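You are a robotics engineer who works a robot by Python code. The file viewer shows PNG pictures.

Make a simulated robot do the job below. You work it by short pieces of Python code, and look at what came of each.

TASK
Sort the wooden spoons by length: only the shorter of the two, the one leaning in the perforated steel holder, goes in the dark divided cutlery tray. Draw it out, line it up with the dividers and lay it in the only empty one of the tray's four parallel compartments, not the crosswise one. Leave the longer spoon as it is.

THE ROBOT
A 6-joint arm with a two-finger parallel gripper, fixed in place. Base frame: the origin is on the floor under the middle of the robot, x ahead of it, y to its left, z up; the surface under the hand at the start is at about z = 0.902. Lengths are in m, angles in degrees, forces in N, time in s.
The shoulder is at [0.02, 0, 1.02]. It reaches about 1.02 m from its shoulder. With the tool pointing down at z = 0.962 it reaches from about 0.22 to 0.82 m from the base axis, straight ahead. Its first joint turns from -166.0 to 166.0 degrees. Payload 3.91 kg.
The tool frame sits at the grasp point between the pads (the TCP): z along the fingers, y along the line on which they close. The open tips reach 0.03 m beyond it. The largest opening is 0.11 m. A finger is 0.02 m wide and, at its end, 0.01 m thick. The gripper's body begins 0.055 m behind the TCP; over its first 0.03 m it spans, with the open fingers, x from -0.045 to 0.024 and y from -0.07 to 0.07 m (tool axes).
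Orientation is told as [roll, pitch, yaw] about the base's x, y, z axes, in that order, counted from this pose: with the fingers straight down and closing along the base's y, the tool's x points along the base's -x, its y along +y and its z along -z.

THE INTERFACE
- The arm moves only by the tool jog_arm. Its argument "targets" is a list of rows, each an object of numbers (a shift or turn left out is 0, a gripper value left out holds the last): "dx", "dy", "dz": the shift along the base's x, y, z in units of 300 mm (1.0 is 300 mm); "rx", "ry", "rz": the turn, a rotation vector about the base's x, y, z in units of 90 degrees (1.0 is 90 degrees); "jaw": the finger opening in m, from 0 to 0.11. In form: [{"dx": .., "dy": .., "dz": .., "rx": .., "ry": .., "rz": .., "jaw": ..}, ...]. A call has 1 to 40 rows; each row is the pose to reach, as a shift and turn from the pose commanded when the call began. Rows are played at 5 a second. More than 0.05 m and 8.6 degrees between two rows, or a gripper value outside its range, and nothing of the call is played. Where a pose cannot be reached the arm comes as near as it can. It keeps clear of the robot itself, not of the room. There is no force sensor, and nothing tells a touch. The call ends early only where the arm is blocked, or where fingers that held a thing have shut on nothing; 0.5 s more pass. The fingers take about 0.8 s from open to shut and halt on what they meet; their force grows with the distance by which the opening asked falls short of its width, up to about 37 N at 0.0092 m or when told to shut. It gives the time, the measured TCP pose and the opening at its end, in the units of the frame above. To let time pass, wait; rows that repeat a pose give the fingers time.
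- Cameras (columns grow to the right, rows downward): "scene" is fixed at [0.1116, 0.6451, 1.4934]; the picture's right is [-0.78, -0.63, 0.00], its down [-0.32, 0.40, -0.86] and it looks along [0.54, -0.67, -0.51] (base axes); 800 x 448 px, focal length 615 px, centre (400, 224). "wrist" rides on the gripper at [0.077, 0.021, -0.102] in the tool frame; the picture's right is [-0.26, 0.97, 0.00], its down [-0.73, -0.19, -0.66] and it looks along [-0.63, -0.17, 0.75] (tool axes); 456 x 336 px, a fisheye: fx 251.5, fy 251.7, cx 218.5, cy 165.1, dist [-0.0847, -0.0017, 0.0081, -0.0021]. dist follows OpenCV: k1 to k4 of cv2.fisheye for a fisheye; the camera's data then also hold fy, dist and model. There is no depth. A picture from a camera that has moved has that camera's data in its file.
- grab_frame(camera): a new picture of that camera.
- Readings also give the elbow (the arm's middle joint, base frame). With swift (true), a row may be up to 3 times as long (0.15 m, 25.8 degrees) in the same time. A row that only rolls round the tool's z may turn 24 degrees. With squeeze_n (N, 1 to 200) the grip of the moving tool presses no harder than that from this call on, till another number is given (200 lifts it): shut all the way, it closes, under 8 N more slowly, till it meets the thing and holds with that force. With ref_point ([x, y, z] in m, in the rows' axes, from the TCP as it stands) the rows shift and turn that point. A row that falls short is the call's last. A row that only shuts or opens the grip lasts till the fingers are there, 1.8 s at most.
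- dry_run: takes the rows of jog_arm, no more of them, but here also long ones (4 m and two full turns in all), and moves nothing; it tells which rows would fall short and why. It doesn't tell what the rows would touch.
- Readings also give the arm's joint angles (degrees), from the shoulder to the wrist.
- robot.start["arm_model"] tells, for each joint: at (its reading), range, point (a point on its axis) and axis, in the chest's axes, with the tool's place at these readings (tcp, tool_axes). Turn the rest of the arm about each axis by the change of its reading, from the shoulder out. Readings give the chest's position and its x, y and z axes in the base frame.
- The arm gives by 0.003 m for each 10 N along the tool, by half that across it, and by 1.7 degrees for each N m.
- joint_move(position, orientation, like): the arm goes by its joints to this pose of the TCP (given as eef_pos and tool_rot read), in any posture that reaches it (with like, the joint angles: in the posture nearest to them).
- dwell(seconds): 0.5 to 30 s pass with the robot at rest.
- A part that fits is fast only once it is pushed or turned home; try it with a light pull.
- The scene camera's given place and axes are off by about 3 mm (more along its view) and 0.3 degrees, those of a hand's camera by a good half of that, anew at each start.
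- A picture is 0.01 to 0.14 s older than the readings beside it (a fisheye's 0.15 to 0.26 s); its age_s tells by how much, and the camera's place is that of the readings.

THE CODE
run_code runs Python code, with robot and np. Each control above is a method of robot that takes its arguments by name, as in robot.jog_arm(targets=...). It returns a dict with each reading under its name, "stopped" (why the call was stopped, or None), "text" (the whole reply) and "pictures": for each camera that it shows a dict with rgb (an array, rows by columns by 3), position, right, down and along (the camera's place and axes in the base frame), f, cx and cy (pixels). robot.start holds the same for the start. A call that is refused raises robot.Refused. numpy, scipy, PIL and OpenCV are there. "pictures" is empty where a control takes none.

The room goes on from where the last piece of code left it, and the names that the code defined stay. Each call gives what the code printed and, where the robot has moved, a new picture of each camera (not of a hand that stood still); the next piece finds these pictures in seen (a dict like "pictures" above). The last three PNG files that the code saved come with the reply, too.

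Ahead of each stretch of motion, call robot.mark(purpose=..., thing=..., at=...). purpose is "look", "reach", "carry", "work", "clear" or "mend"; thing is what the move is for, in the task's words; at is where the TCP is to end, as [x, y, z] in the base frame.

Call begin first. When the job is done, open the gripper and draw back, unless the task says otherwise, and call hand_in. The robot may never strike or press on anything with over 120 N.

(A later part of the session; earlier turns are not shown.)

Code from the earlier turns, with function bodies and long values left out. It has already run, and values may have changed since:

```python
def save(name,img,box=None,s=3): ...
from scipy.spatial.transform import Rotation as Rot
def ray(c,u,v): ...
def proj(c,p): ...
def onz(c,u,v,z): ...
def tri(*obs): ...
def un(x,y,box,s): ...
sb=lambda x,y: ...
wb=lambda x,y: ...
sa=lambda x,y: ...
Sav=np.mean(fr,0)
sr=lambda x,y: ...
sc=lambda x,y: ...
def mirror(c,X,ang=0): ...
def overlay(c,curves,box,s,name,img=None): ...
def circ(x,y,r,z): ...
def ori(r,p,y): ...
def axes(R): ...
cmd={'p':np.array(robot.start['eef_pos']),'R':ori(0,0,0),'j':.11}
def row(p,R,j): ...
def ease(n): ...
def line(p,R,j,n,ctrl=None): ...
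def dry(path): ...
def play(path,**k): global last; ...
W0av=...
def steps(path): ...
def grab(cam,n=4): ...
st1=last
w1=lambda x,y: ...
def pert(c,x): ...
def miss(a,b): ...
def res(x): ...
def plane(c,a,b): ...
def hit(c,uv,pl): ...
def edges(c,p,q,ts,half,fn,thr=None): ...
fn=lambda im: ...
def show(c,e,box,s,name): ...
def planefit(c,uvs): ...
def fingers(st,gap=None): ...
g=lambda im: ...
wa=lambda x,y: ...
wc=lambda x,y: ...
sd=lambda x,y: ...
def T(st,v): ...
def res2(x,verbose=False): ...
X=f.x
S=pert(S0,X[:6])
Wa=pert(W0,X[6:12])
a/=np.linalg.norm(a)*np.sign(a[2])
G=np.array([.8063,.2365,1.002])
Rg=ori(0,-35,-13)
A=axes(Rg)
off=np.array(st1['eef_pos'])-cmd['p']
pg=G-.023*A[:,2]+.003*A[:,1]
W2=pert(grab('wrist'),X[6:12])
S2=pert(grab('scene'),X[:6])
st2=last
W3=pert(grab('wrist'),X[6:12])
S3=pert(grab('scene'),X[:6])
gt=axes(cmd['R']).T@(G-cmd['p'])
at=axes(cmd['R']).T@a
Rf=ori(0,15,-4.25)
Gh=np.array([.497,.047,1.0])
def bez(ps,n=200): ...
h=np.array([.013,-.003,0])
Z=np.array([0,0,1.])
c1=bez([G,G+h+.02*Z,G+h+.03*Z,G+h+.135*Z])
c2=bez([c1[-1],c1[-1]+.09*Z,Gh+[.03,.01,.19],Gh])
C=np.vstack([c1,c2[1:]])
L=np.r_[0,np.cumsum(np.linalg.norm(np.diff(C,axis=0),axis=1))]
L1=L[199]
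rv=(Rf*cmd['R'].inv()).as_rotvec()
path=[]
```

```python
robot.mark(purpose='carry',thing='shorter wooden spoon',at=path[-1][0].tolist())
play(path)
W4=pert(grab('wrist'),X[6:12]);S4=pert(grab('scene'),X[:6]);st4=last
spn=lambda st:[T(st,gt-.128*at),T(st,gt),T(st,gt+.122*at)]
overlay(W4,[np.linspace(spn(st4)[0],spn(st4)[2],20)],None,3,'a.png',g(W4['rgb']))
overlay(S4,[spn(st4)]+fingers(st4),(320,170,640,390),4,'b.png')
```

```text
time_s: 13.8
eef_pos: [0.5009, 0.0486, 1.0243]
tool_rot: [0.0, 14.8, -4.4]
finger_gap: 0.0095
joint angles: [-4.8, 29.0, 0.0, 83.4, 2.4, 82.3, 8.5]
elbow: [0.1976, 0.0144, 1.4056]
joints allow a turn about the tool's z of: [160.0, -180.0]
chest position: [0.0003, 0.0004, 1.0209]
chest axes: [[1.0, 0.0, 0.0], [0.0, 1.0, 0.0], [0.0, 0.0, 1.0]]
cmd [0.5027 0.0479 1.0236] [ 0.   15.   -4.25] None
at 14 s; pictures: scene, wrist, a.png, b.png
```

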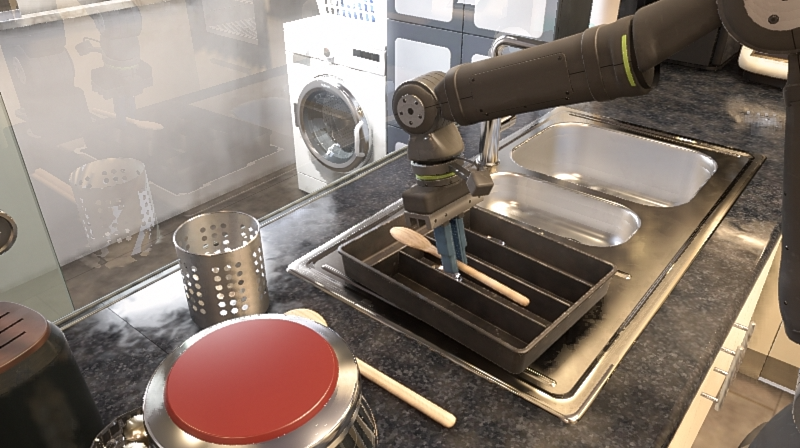

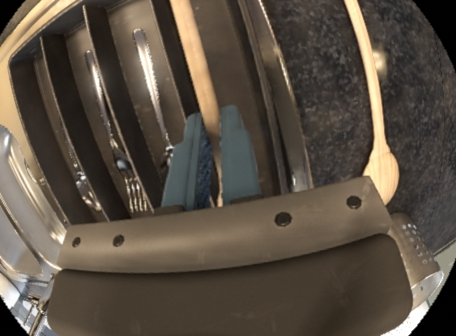

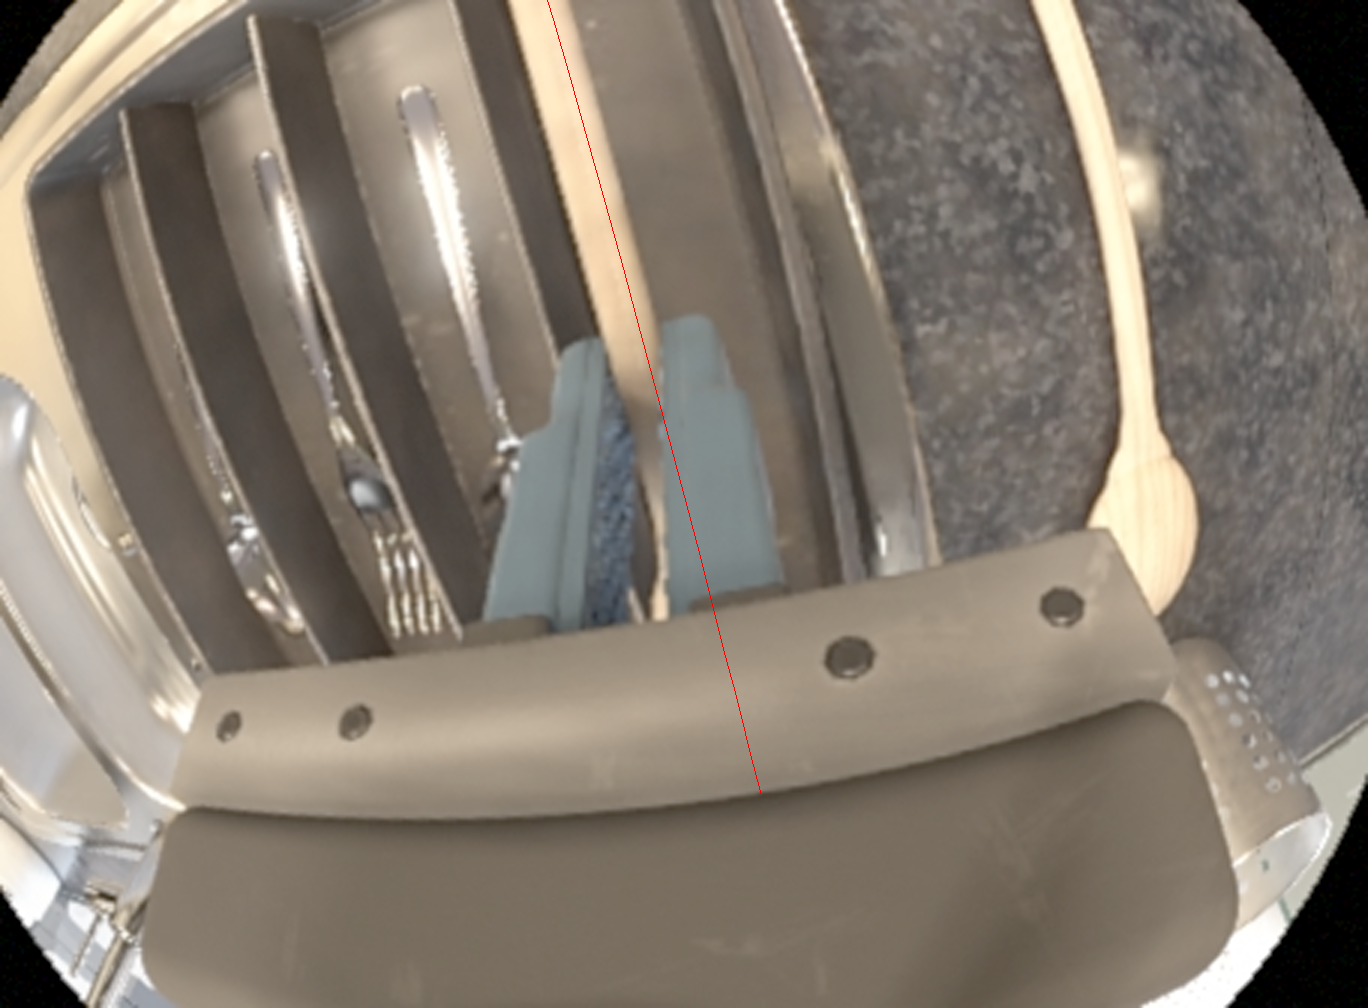

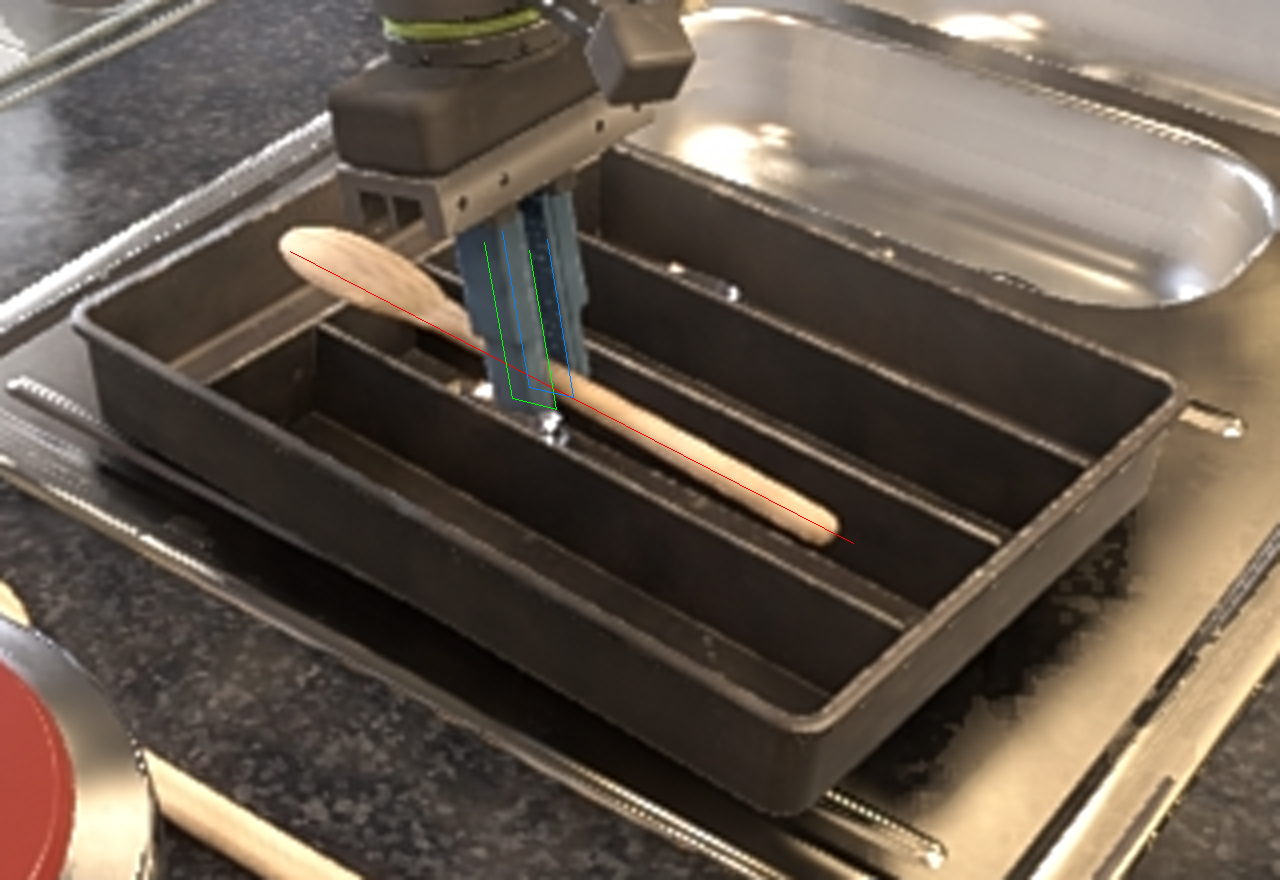

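```python
A4=axes(ori(*st4['tool_rot']));p4=np.array(st4['eef_pos'])
e4=edges(W4,wb(543,5),wb(625,320),np.linspace(0,1,10),18,lambda im:im[...,0])
s4=edges(S4,sb(565,380),sb(810,520),np.linspace(0.05,1,10),9,lambda im:im[...,0])
pW=planefit(W4,e4.mean(1));pS=planefit(S4,s4.mean(1))
a4=np.cross(pS[1],pW[1]);a4/=np.linalg.norm(a4)*np.sign(a4[0]);print(a4,np.degrees(np.arcsin(a4[2])),np.degrees(np.arctan2(a4[1],a4[0])))
for n,uv in [('end',sb(836,534)),('h',s4.mean(1)[-1]),('h',s4.mean(1)[0]),('neck',sb(445,312)),('bowl',sb(360,270)),('tip',sb(281,238))]:
    q=hit(S4,uv,pW);print(n,q,A4.T@(q-p4))
# tray: floor lines
print('div3 floor far',tri((S,*sb(315,411)),(Wa,*wa(903,362))))
print('div2 floor far',tri((S,*sb(415,347)),(Wa,*wa(760,380))))
print('div2 near top',tri((S,*sb(998,543)),(Wa,*wb(578,108)),(W4,*wb(251,18))))
print('div1 near top',tri((S,*sb(1087,465)),(Wa,*wb(467,138)),(W4,*wb(123,112))))
for z in (.904,.908):
    print(z,'near floor',onz(W4,*wb(322,38),z),onz(W4,*wb(195,107),z),'L floor edge',onz(W4,*wb(680,10),z),onz(W4,*wb(770,330),z),'far',onz(Wa,*wa(1035,342),z),onz(Wa,*wa(915,360),z),'div3 floor',onz(S,*sb(315,411),z),onz(S,*sb(830,695),z))
print('div3 top',onz(W4,*wb(452,5),.949),onz(W4,*wb(555,350),.949),'L rim inner',onz(W4,*wb(716,5),.953),onz(W4,*wb(843,575),.953))
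save('a.png',g(W0av),(200,5,310,200),6)
save('b.png',g(S4['rgb']),(360,210,560,370),7)
```

```text
[ 0.9961 -0.0675  0.0572] 3.2816758666007 -3.8761522576997187
end [0.375  0.0546 0.9976] [ 0.115  -0.0037  0.058 ]
h [0.3851 0.0538 0.9973] [ 0.1051 -0.0037  0.0557]
h [0.4811 0.0473 1.0029] [ 0.0136 -0.0028  0.0257]
neck [0.54   0.0437 1.009 ] [-0.042  -0.0018  0.0048]
bowl [0.5814 0.0405 1.0087] [-0.0822 -0.0019 -0.0056]
tip [0.6225 0.0367 1.0048] [-0.1231 -0.0025 -0.0123]
div3 floor far (array([0.6312, 0.0066, 0.9049]), [0.0011, 0.0011])
div2 floor far (array([ 0.6275, -0.0577,  0.9034]), [0.0002, 0.0002])
div2 near top (array([ 0.3553, -0.0366,  0.9473]), [0.0004, 0.0011, 0.001])
div1 near top (array([ 0.3513, -0.1001,  0.9467]), [0.0011, 0.0007, 0.0006])
0.904 near floor [ 0.3615 -0.0358  0.904 ] [ 0.354  -0.0979  0.904 ] L floor edge [0.407  0.0796 0.904 ] [0.5179 0.0731 0.904 ] far [0.637 0.067 0.904] [0.6335 0.0121 0.904 ] div3 floor [0.6306 0.0062 0.904 ] [0.3825 0.0245 0.904 ]
0.908 near floor [ 0.363 -0.034  0.908] [ 0.3557 -0.095   0.908 ] L floor edge [0.4078 0.0794 0.908 ] [0.5169 0.073  0.908 ] far [0.6339 0.0666 0.908 ] [0.6304 0.0122 0.908 ] div3 floor [0.6271 0.0106 0.908 ] [0.3806 0.0287 0.908 ]
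div3 top [0.3906 0.0234 0.949 ] [0.4941 0.0166 0.949 ] L rim inner [0.4184 0.0868 0.953 ] [0.5829 0.0746 0.953 ]
at 14 s; pictures: a.png, b.png
```

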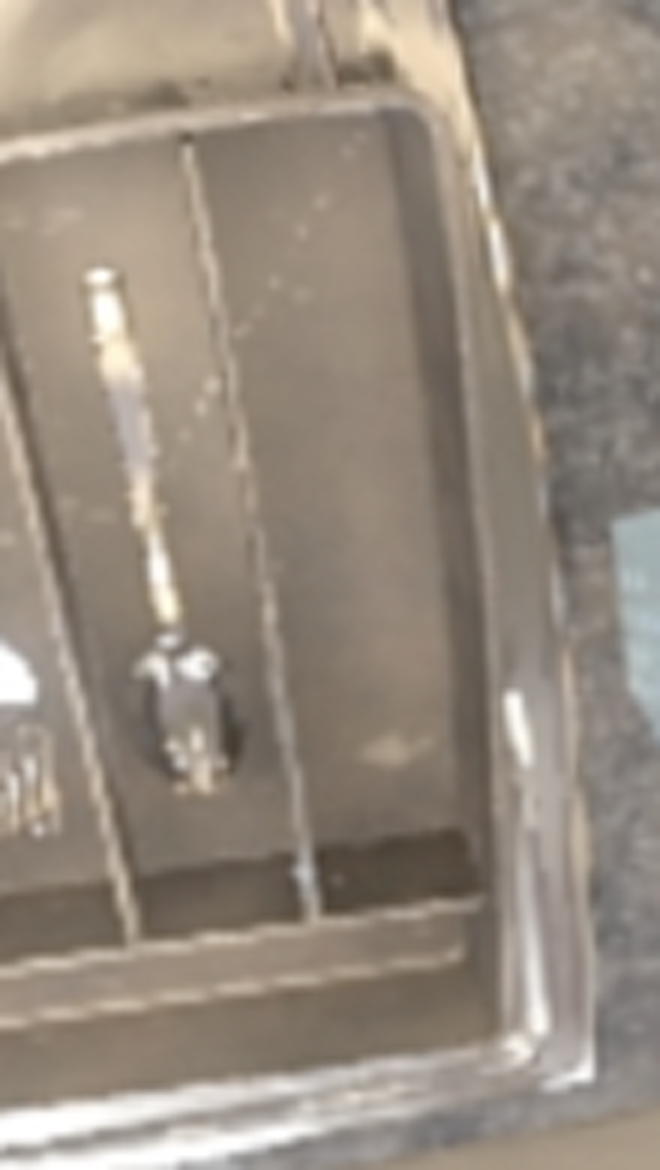

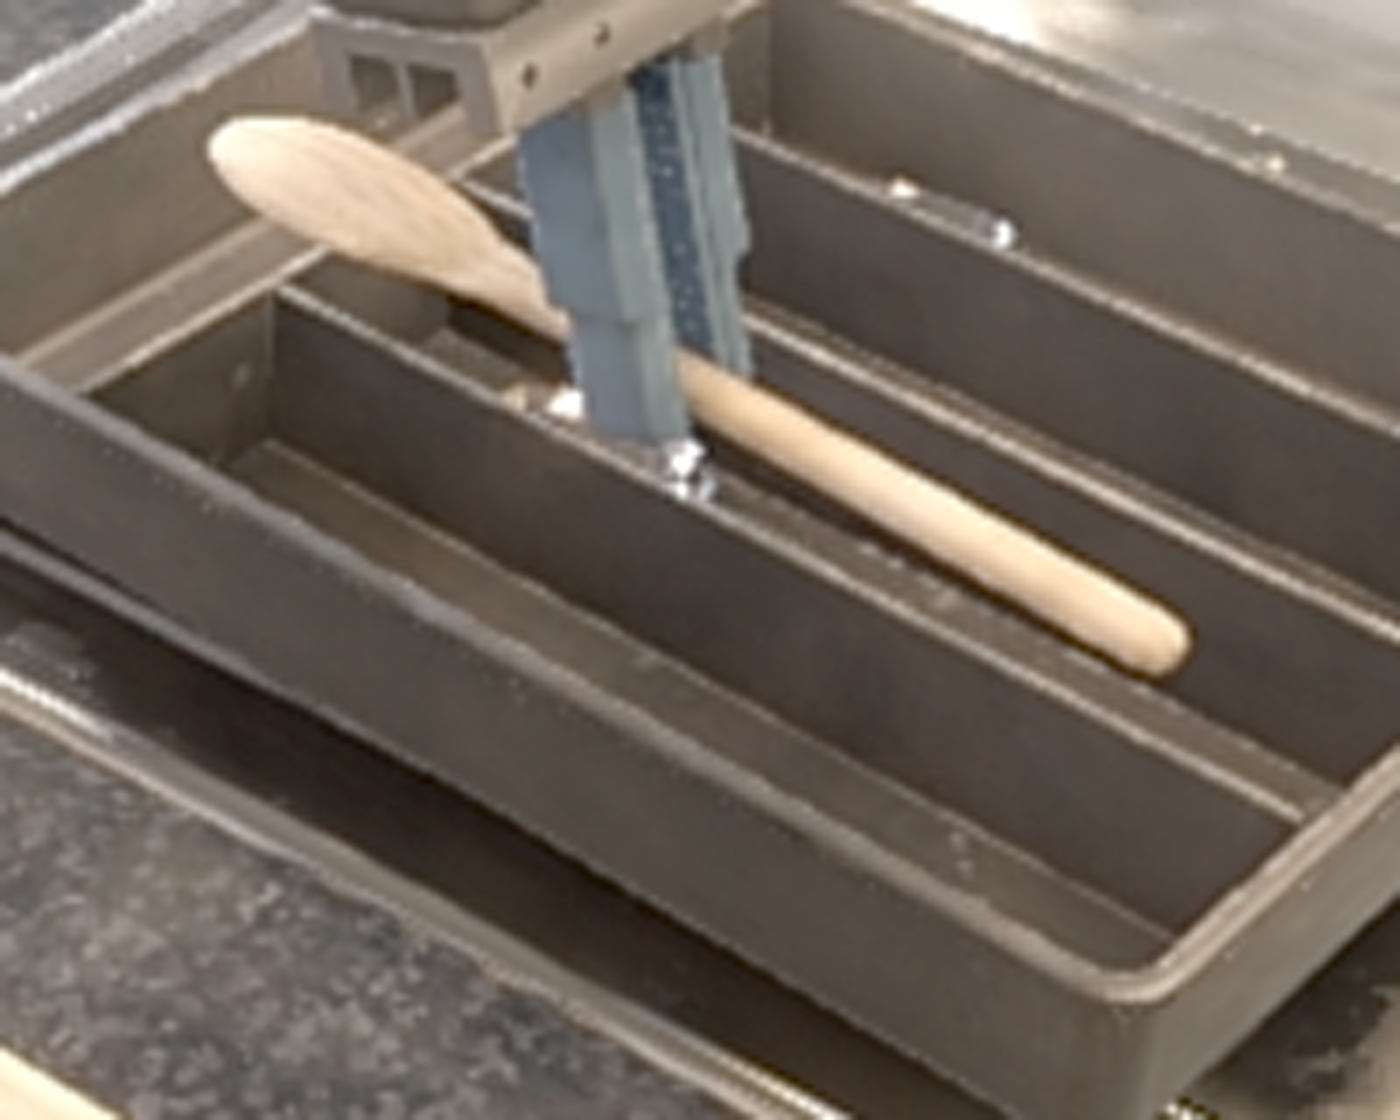

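```python
Rp=ori(0,16,-4.25);pp=cmd['p']+np.array([.0002,.0004,0]);pp[2]=.9373
robot.mark(purpose='carry',thing='shorter wooden spoon',at=pp.tolist())
play(line(pp,Rp,0.,10))
W5=pert(grab('wrist'),X[6:12]);S5=pert(grab('scene'),X[:6]);st5=last
save('a.png',g(W5['rgb']),None,3);save('b.png',g(S5['rgb']),(320,170,640,390),4)
```

```text
time_s: 16.1
eef_pos: [0.5025, 0.0488, 0.9372]
tool_rot: [0.1, 15.6, -4.3]
finger_gap: 0.0095
joint angles: [-4.7, 35.7, 0.0, 87.4, 2.6, 72.4, 7.9]
elbow: [0.2369, 0.0194, 1.3792]
joints allow a turn about the tool's z of: [160.0, -180.0]
chest position: [0.0002, 0.0004, 1.0209]
chest axes: [[1.0, 0.0, 0.0001], [0.0, 1.0, 0.0], [-0.0001, 0.0, 1.0]]
cmd [0.5029 0.0483 0.9373] [ 0.   16.   -4.25] None
at 16 s; pictures: scene, wrist, a.png, b.png
```

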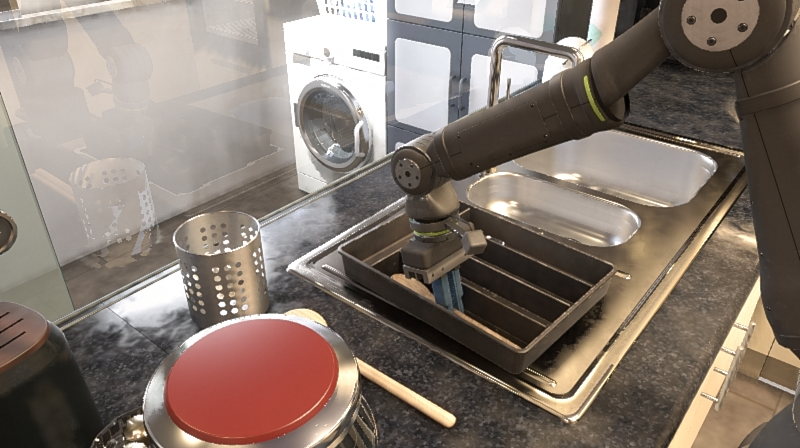

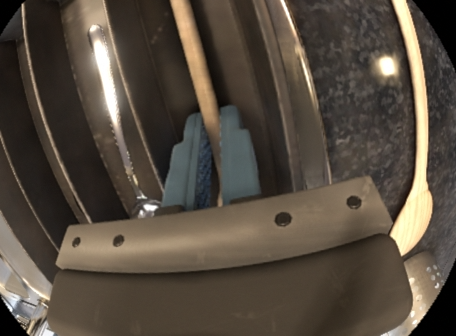

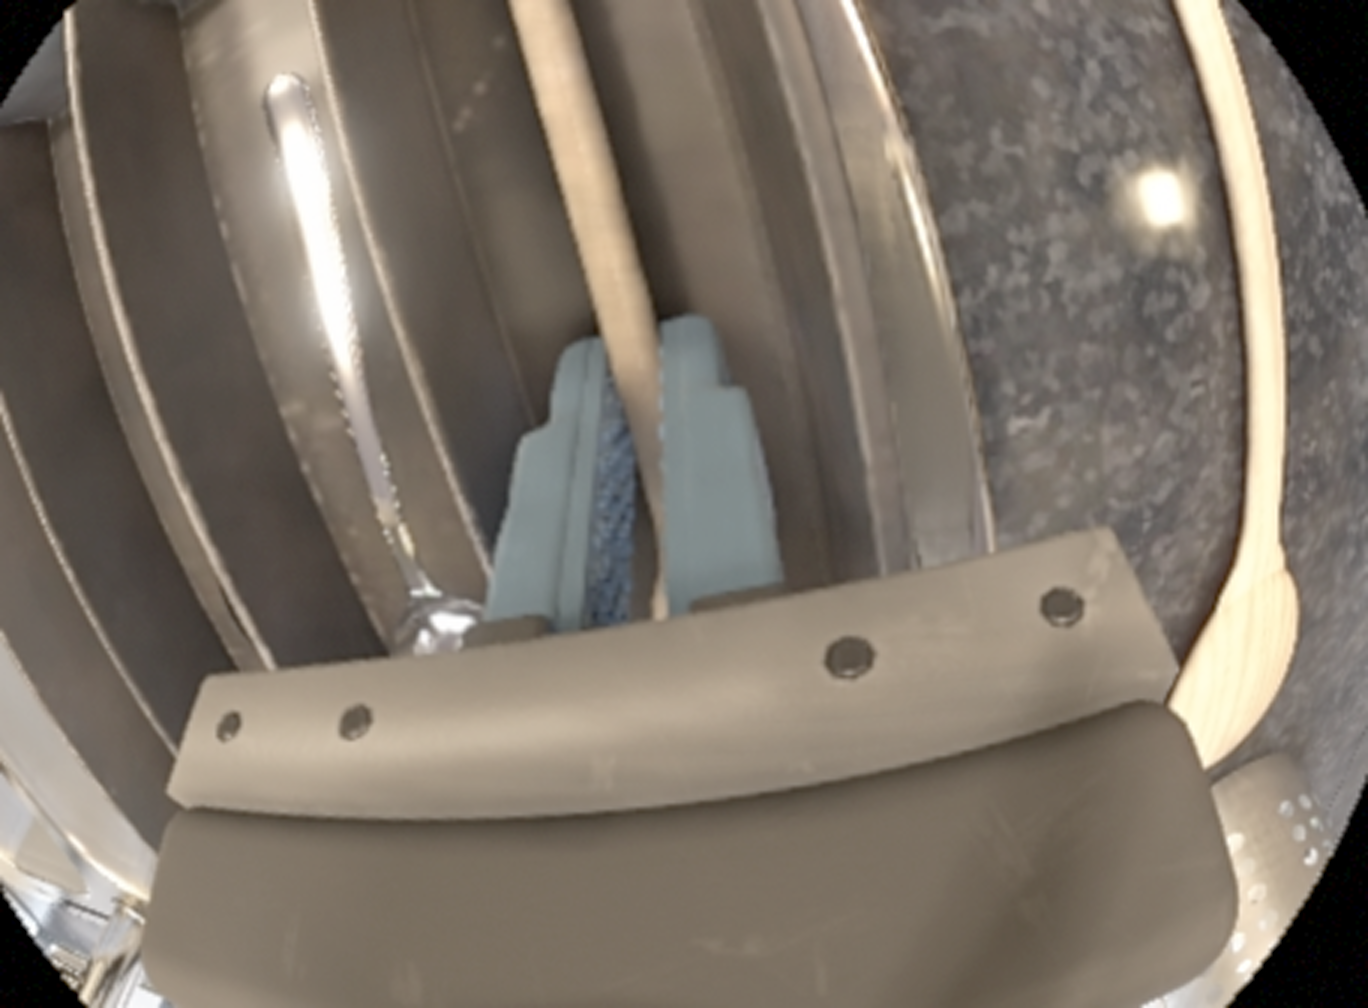

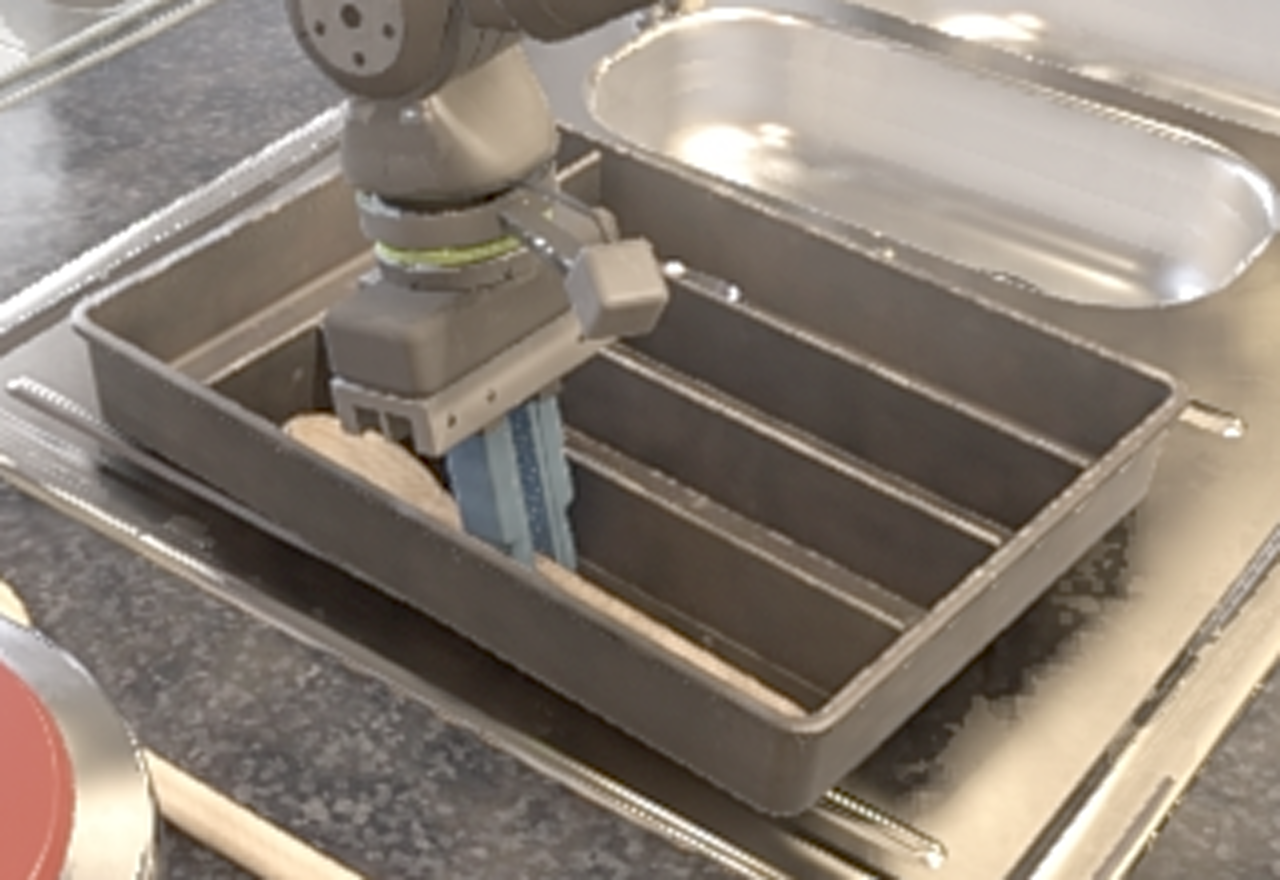

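```python
pf=plane(S,sb(315,411),sb(830,695))
print([hit(W5,wb(*u),pf) for u in [(410,5),(470,225),(533,420)]])
pt=plane(S,sb(322,323),sb(903,627))
print([hit(W5,wb(*u),pt) for u in [(311,5),(385,290),(488,578)]])
print('rim',onz(W5,*wb(760,5),.953),onz(W5,*wb(878,570),.953),'floor',onz(W5,*wb(690,20),.905),onz(W5,*wb(790,400),.905))
print(T(st5,(-.01,-.002,.03)),T(st5,(.115,-.0037,.058)),T(st5,(-.082,-.002,-.0056)))
```

```text
[array([0.3991, 0.026 , 0.9067]), array([0.4529, 0.0219, 0.9065]), array([0.4973, 0.0192, 0.9071])]
[array([0.4053, 0.0232, 0.949 ]), array([0.458 , 0.0191, 0.9488]), array([0.5108, 0.0143, 0.9481])]
rim [0.4366 0.086  0.953 ] [0.5252 0.0792 0.953 ] floor [0.4266 0.0782 0.905 ] [0.5101 0.0726 0.905 ]
[0.5039 0.0467 0.9056] [0.3762 0.0547 0.9123] [0.5826 0.0408 0.9205]
at 16 s; pictures: none, as the robot has not moved
```

```python
pu=cmd['p']+np.array([0,0,.19])
robot.mark(purpose='clear',thing='shorter wooden spoon',at=pu.tolist())
up=line(pu,ori(0,5,-4.25),.02,11)
path=[(cmd['p'],cmd['R'],.02)]
for p,R,j in up:
    u=float(np.clip((p[2]-1.0)/(pu[2]-1.0),0,1))
    path.append((p,ori(0,16-11*u,-4.25),.02+.06*u))
print(steps(path));play(path)
W6=pert(grab('wrist'),X[6:12]);S6=pert(grab('scene'),X[:6])
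save('a.png',g(W6['rgb']),None,3);save('b.png',g(S6['rgb']),(320,170,640,390),4)
save('c.png',np.clip(np.abs(S6['rgb'].astype(float)-Sav)*3,0,255).astype(np.uint8),None,1.5)
```

```text
(np.float64(0.027039819271924337), np.float64(2.3365122701584284))
time_s: 19.5
eef_pos: [0.5021, 0.0509, 1.1268]
tool_rot: [-0.2, 5.1, -4.5]
finger_gap: 0.081
joint angles: [-5.6, 19.7, 0.0, 79.6, 0.8, 85.7, 9.9]
elbow: [0.1327, 0.0087, 1.4276]
joints allow a turn about the tool's z of: [160.0, -180.0]
chest position: [0.0003, 0.0004, 1.0209]
chest axes: [[1.0, 0.0, 0.0], [0.0, 1.0, 0.0], [0.0, 0.0, 1.0]]
cmd [0.5029 0.0483 1.1273] [ 0.    5.   -4.25] None
at 20 s; pictures: scene, wrist, a.png, b.png, c.png
```

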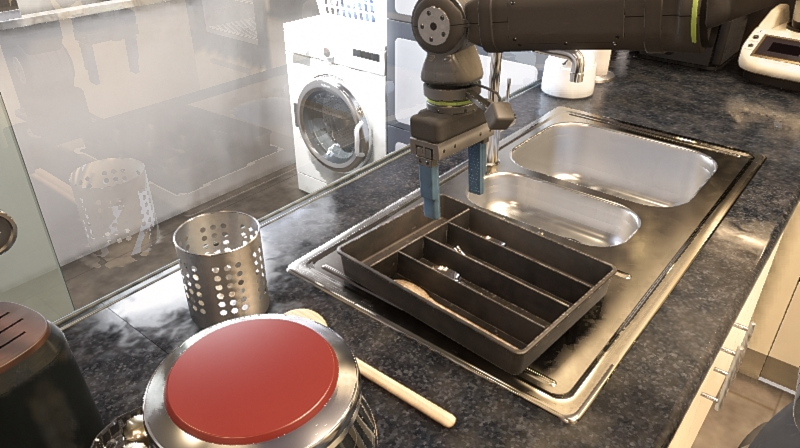

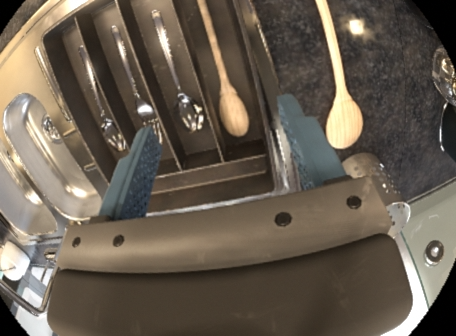

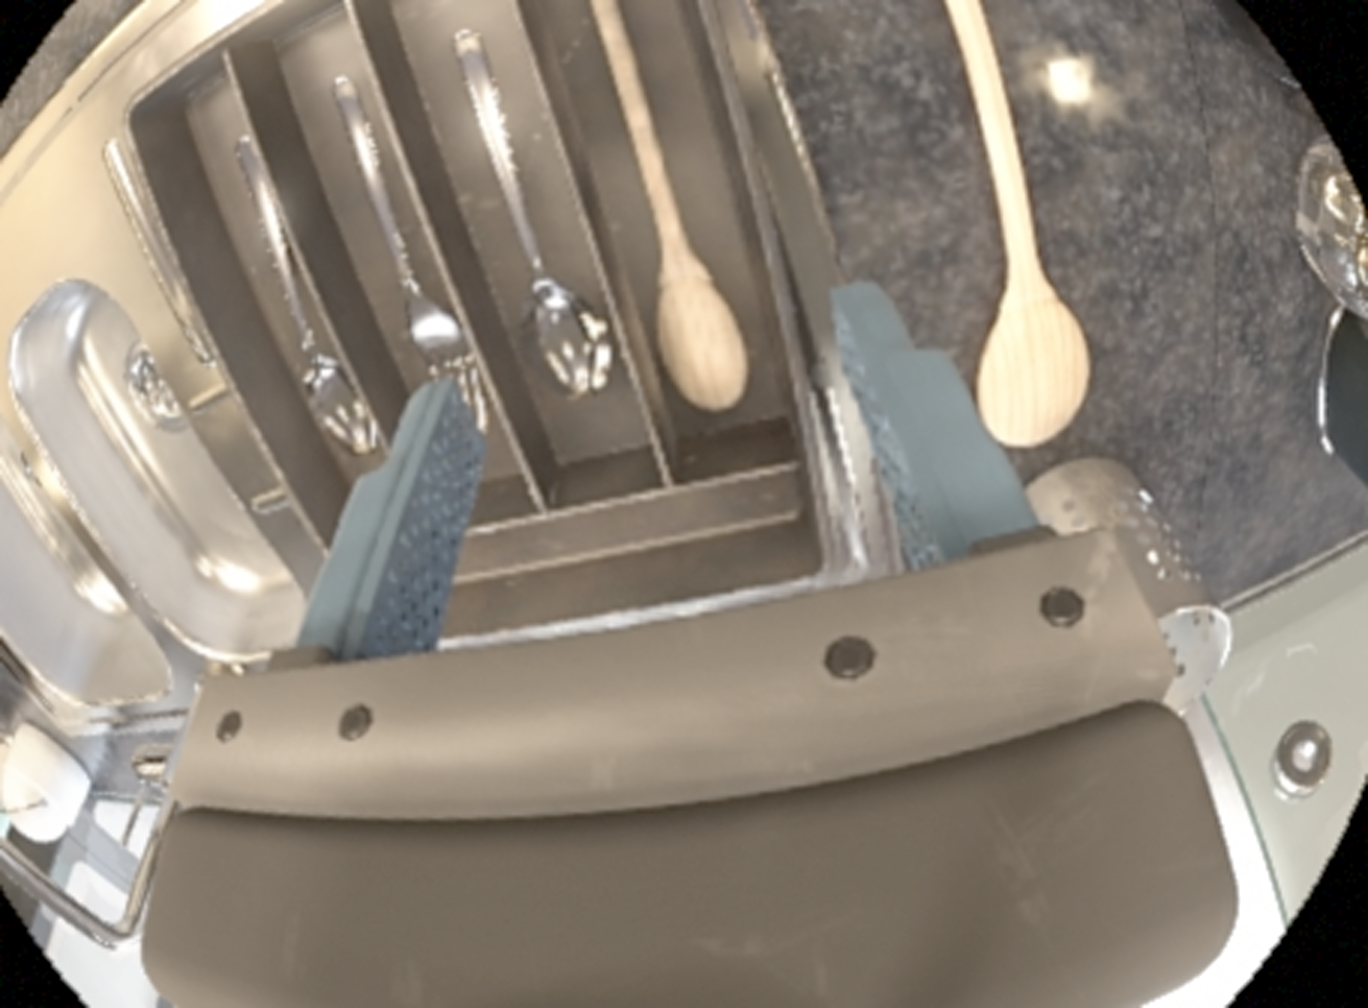

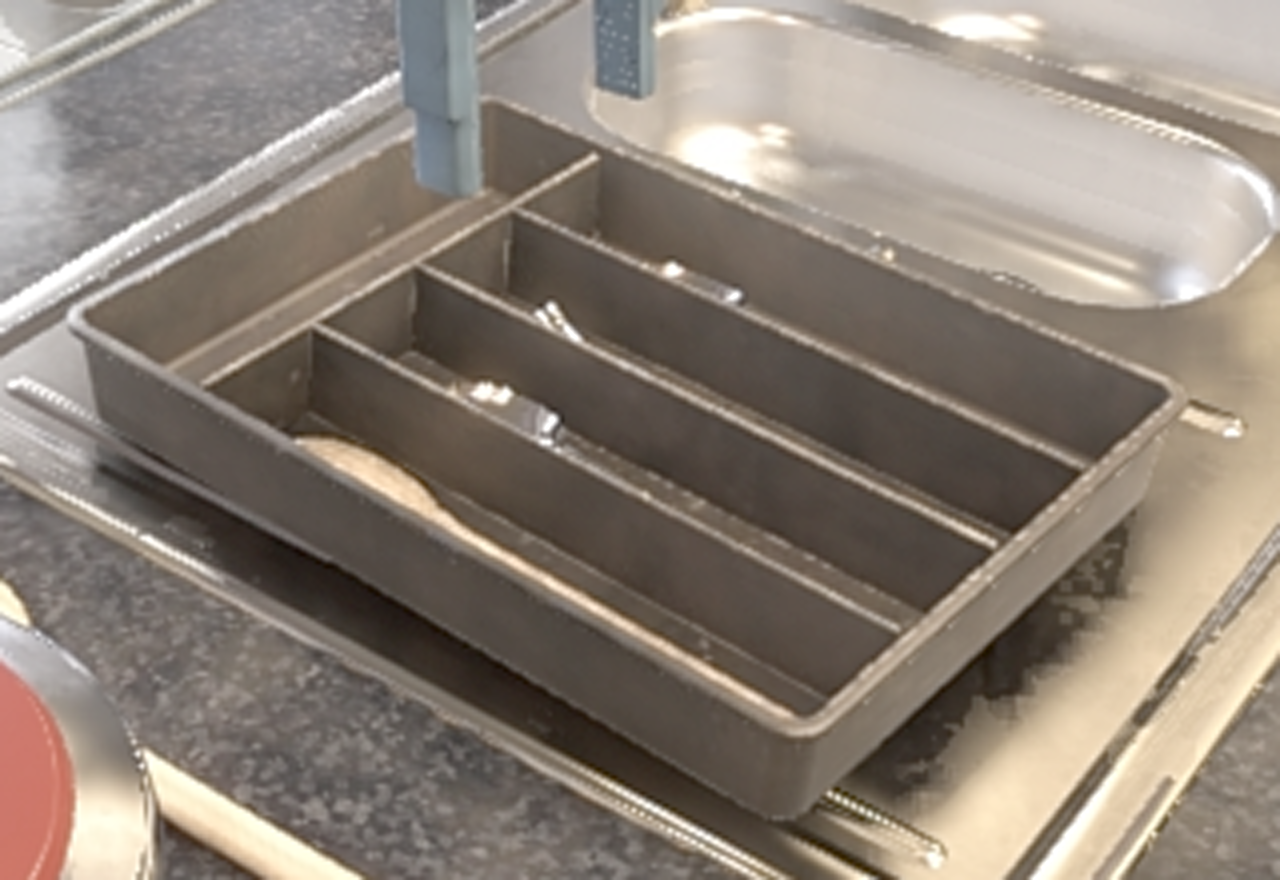

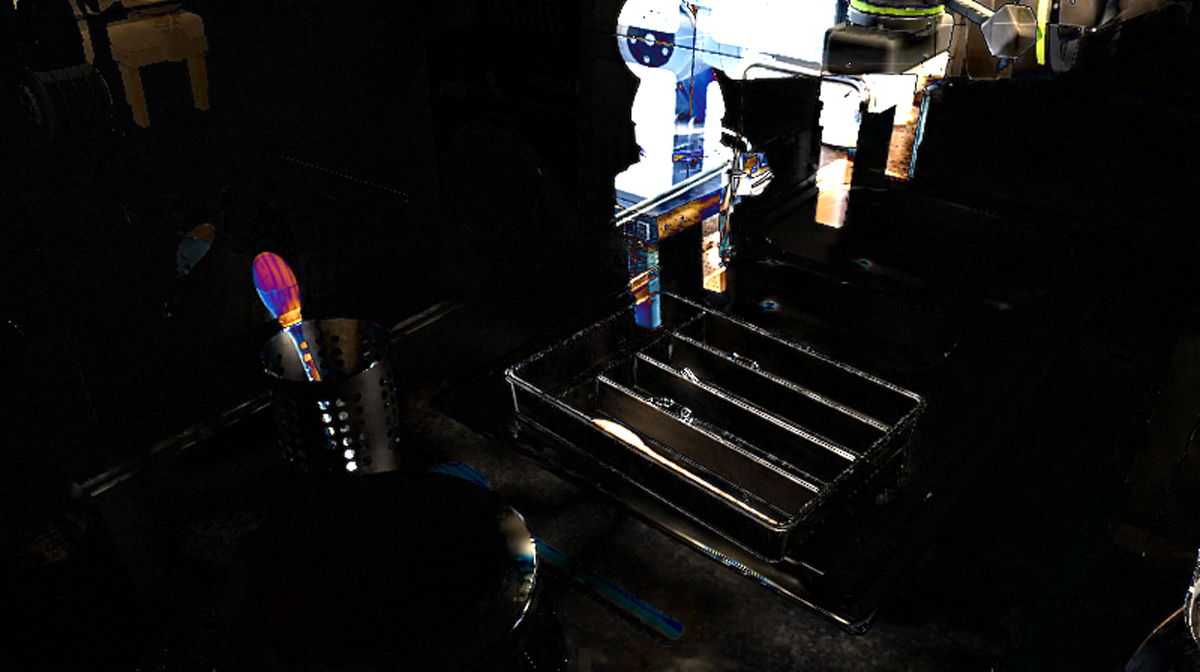

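```python
pw=plane(W6,wb(604,5),wb(672,235))
q=[hit(S6,sb(*u),pw) for u in [(300,443),(500,563),(785,718)]];print(q)
d=q[1]-q[2];print('spoon heading',np.degrees(np.arctan2(d[1],d[0])))
d=onz(W6,*wb(669,485),.949)-onz(W6,*wb(519,5),.949);print('divider',np.degrees(np.arctan2(d[1],d[0])))
print('tip',onz(W6,*wb(722,410),.914),'tray shift',onz(S6,*sb(317,326),.949)-onz(S,*sb(322,323),.949))
print('long spoon',np.linalg.norm(onz(W6,*wb(1025,447),.912)-onz(S6,454,424,.91)))
```

```text
[array([0.6131, 0.0372, 0.9135]), array([0.5102, 0.045 , 0.9105]), array([0.384 , 0.0551, 0.9142])]
spoon heading -4.597038391248409
divider -4.620025494798729
tip [0.6163 0.0387 0.914 ] tray shift [0.0002 0.0029 0.    ]
long spoon 0.3114496728496285
at 20 s; pictures: none, as the robot has not moved
```

Request:
hand_in()

```text
Handed in.
```

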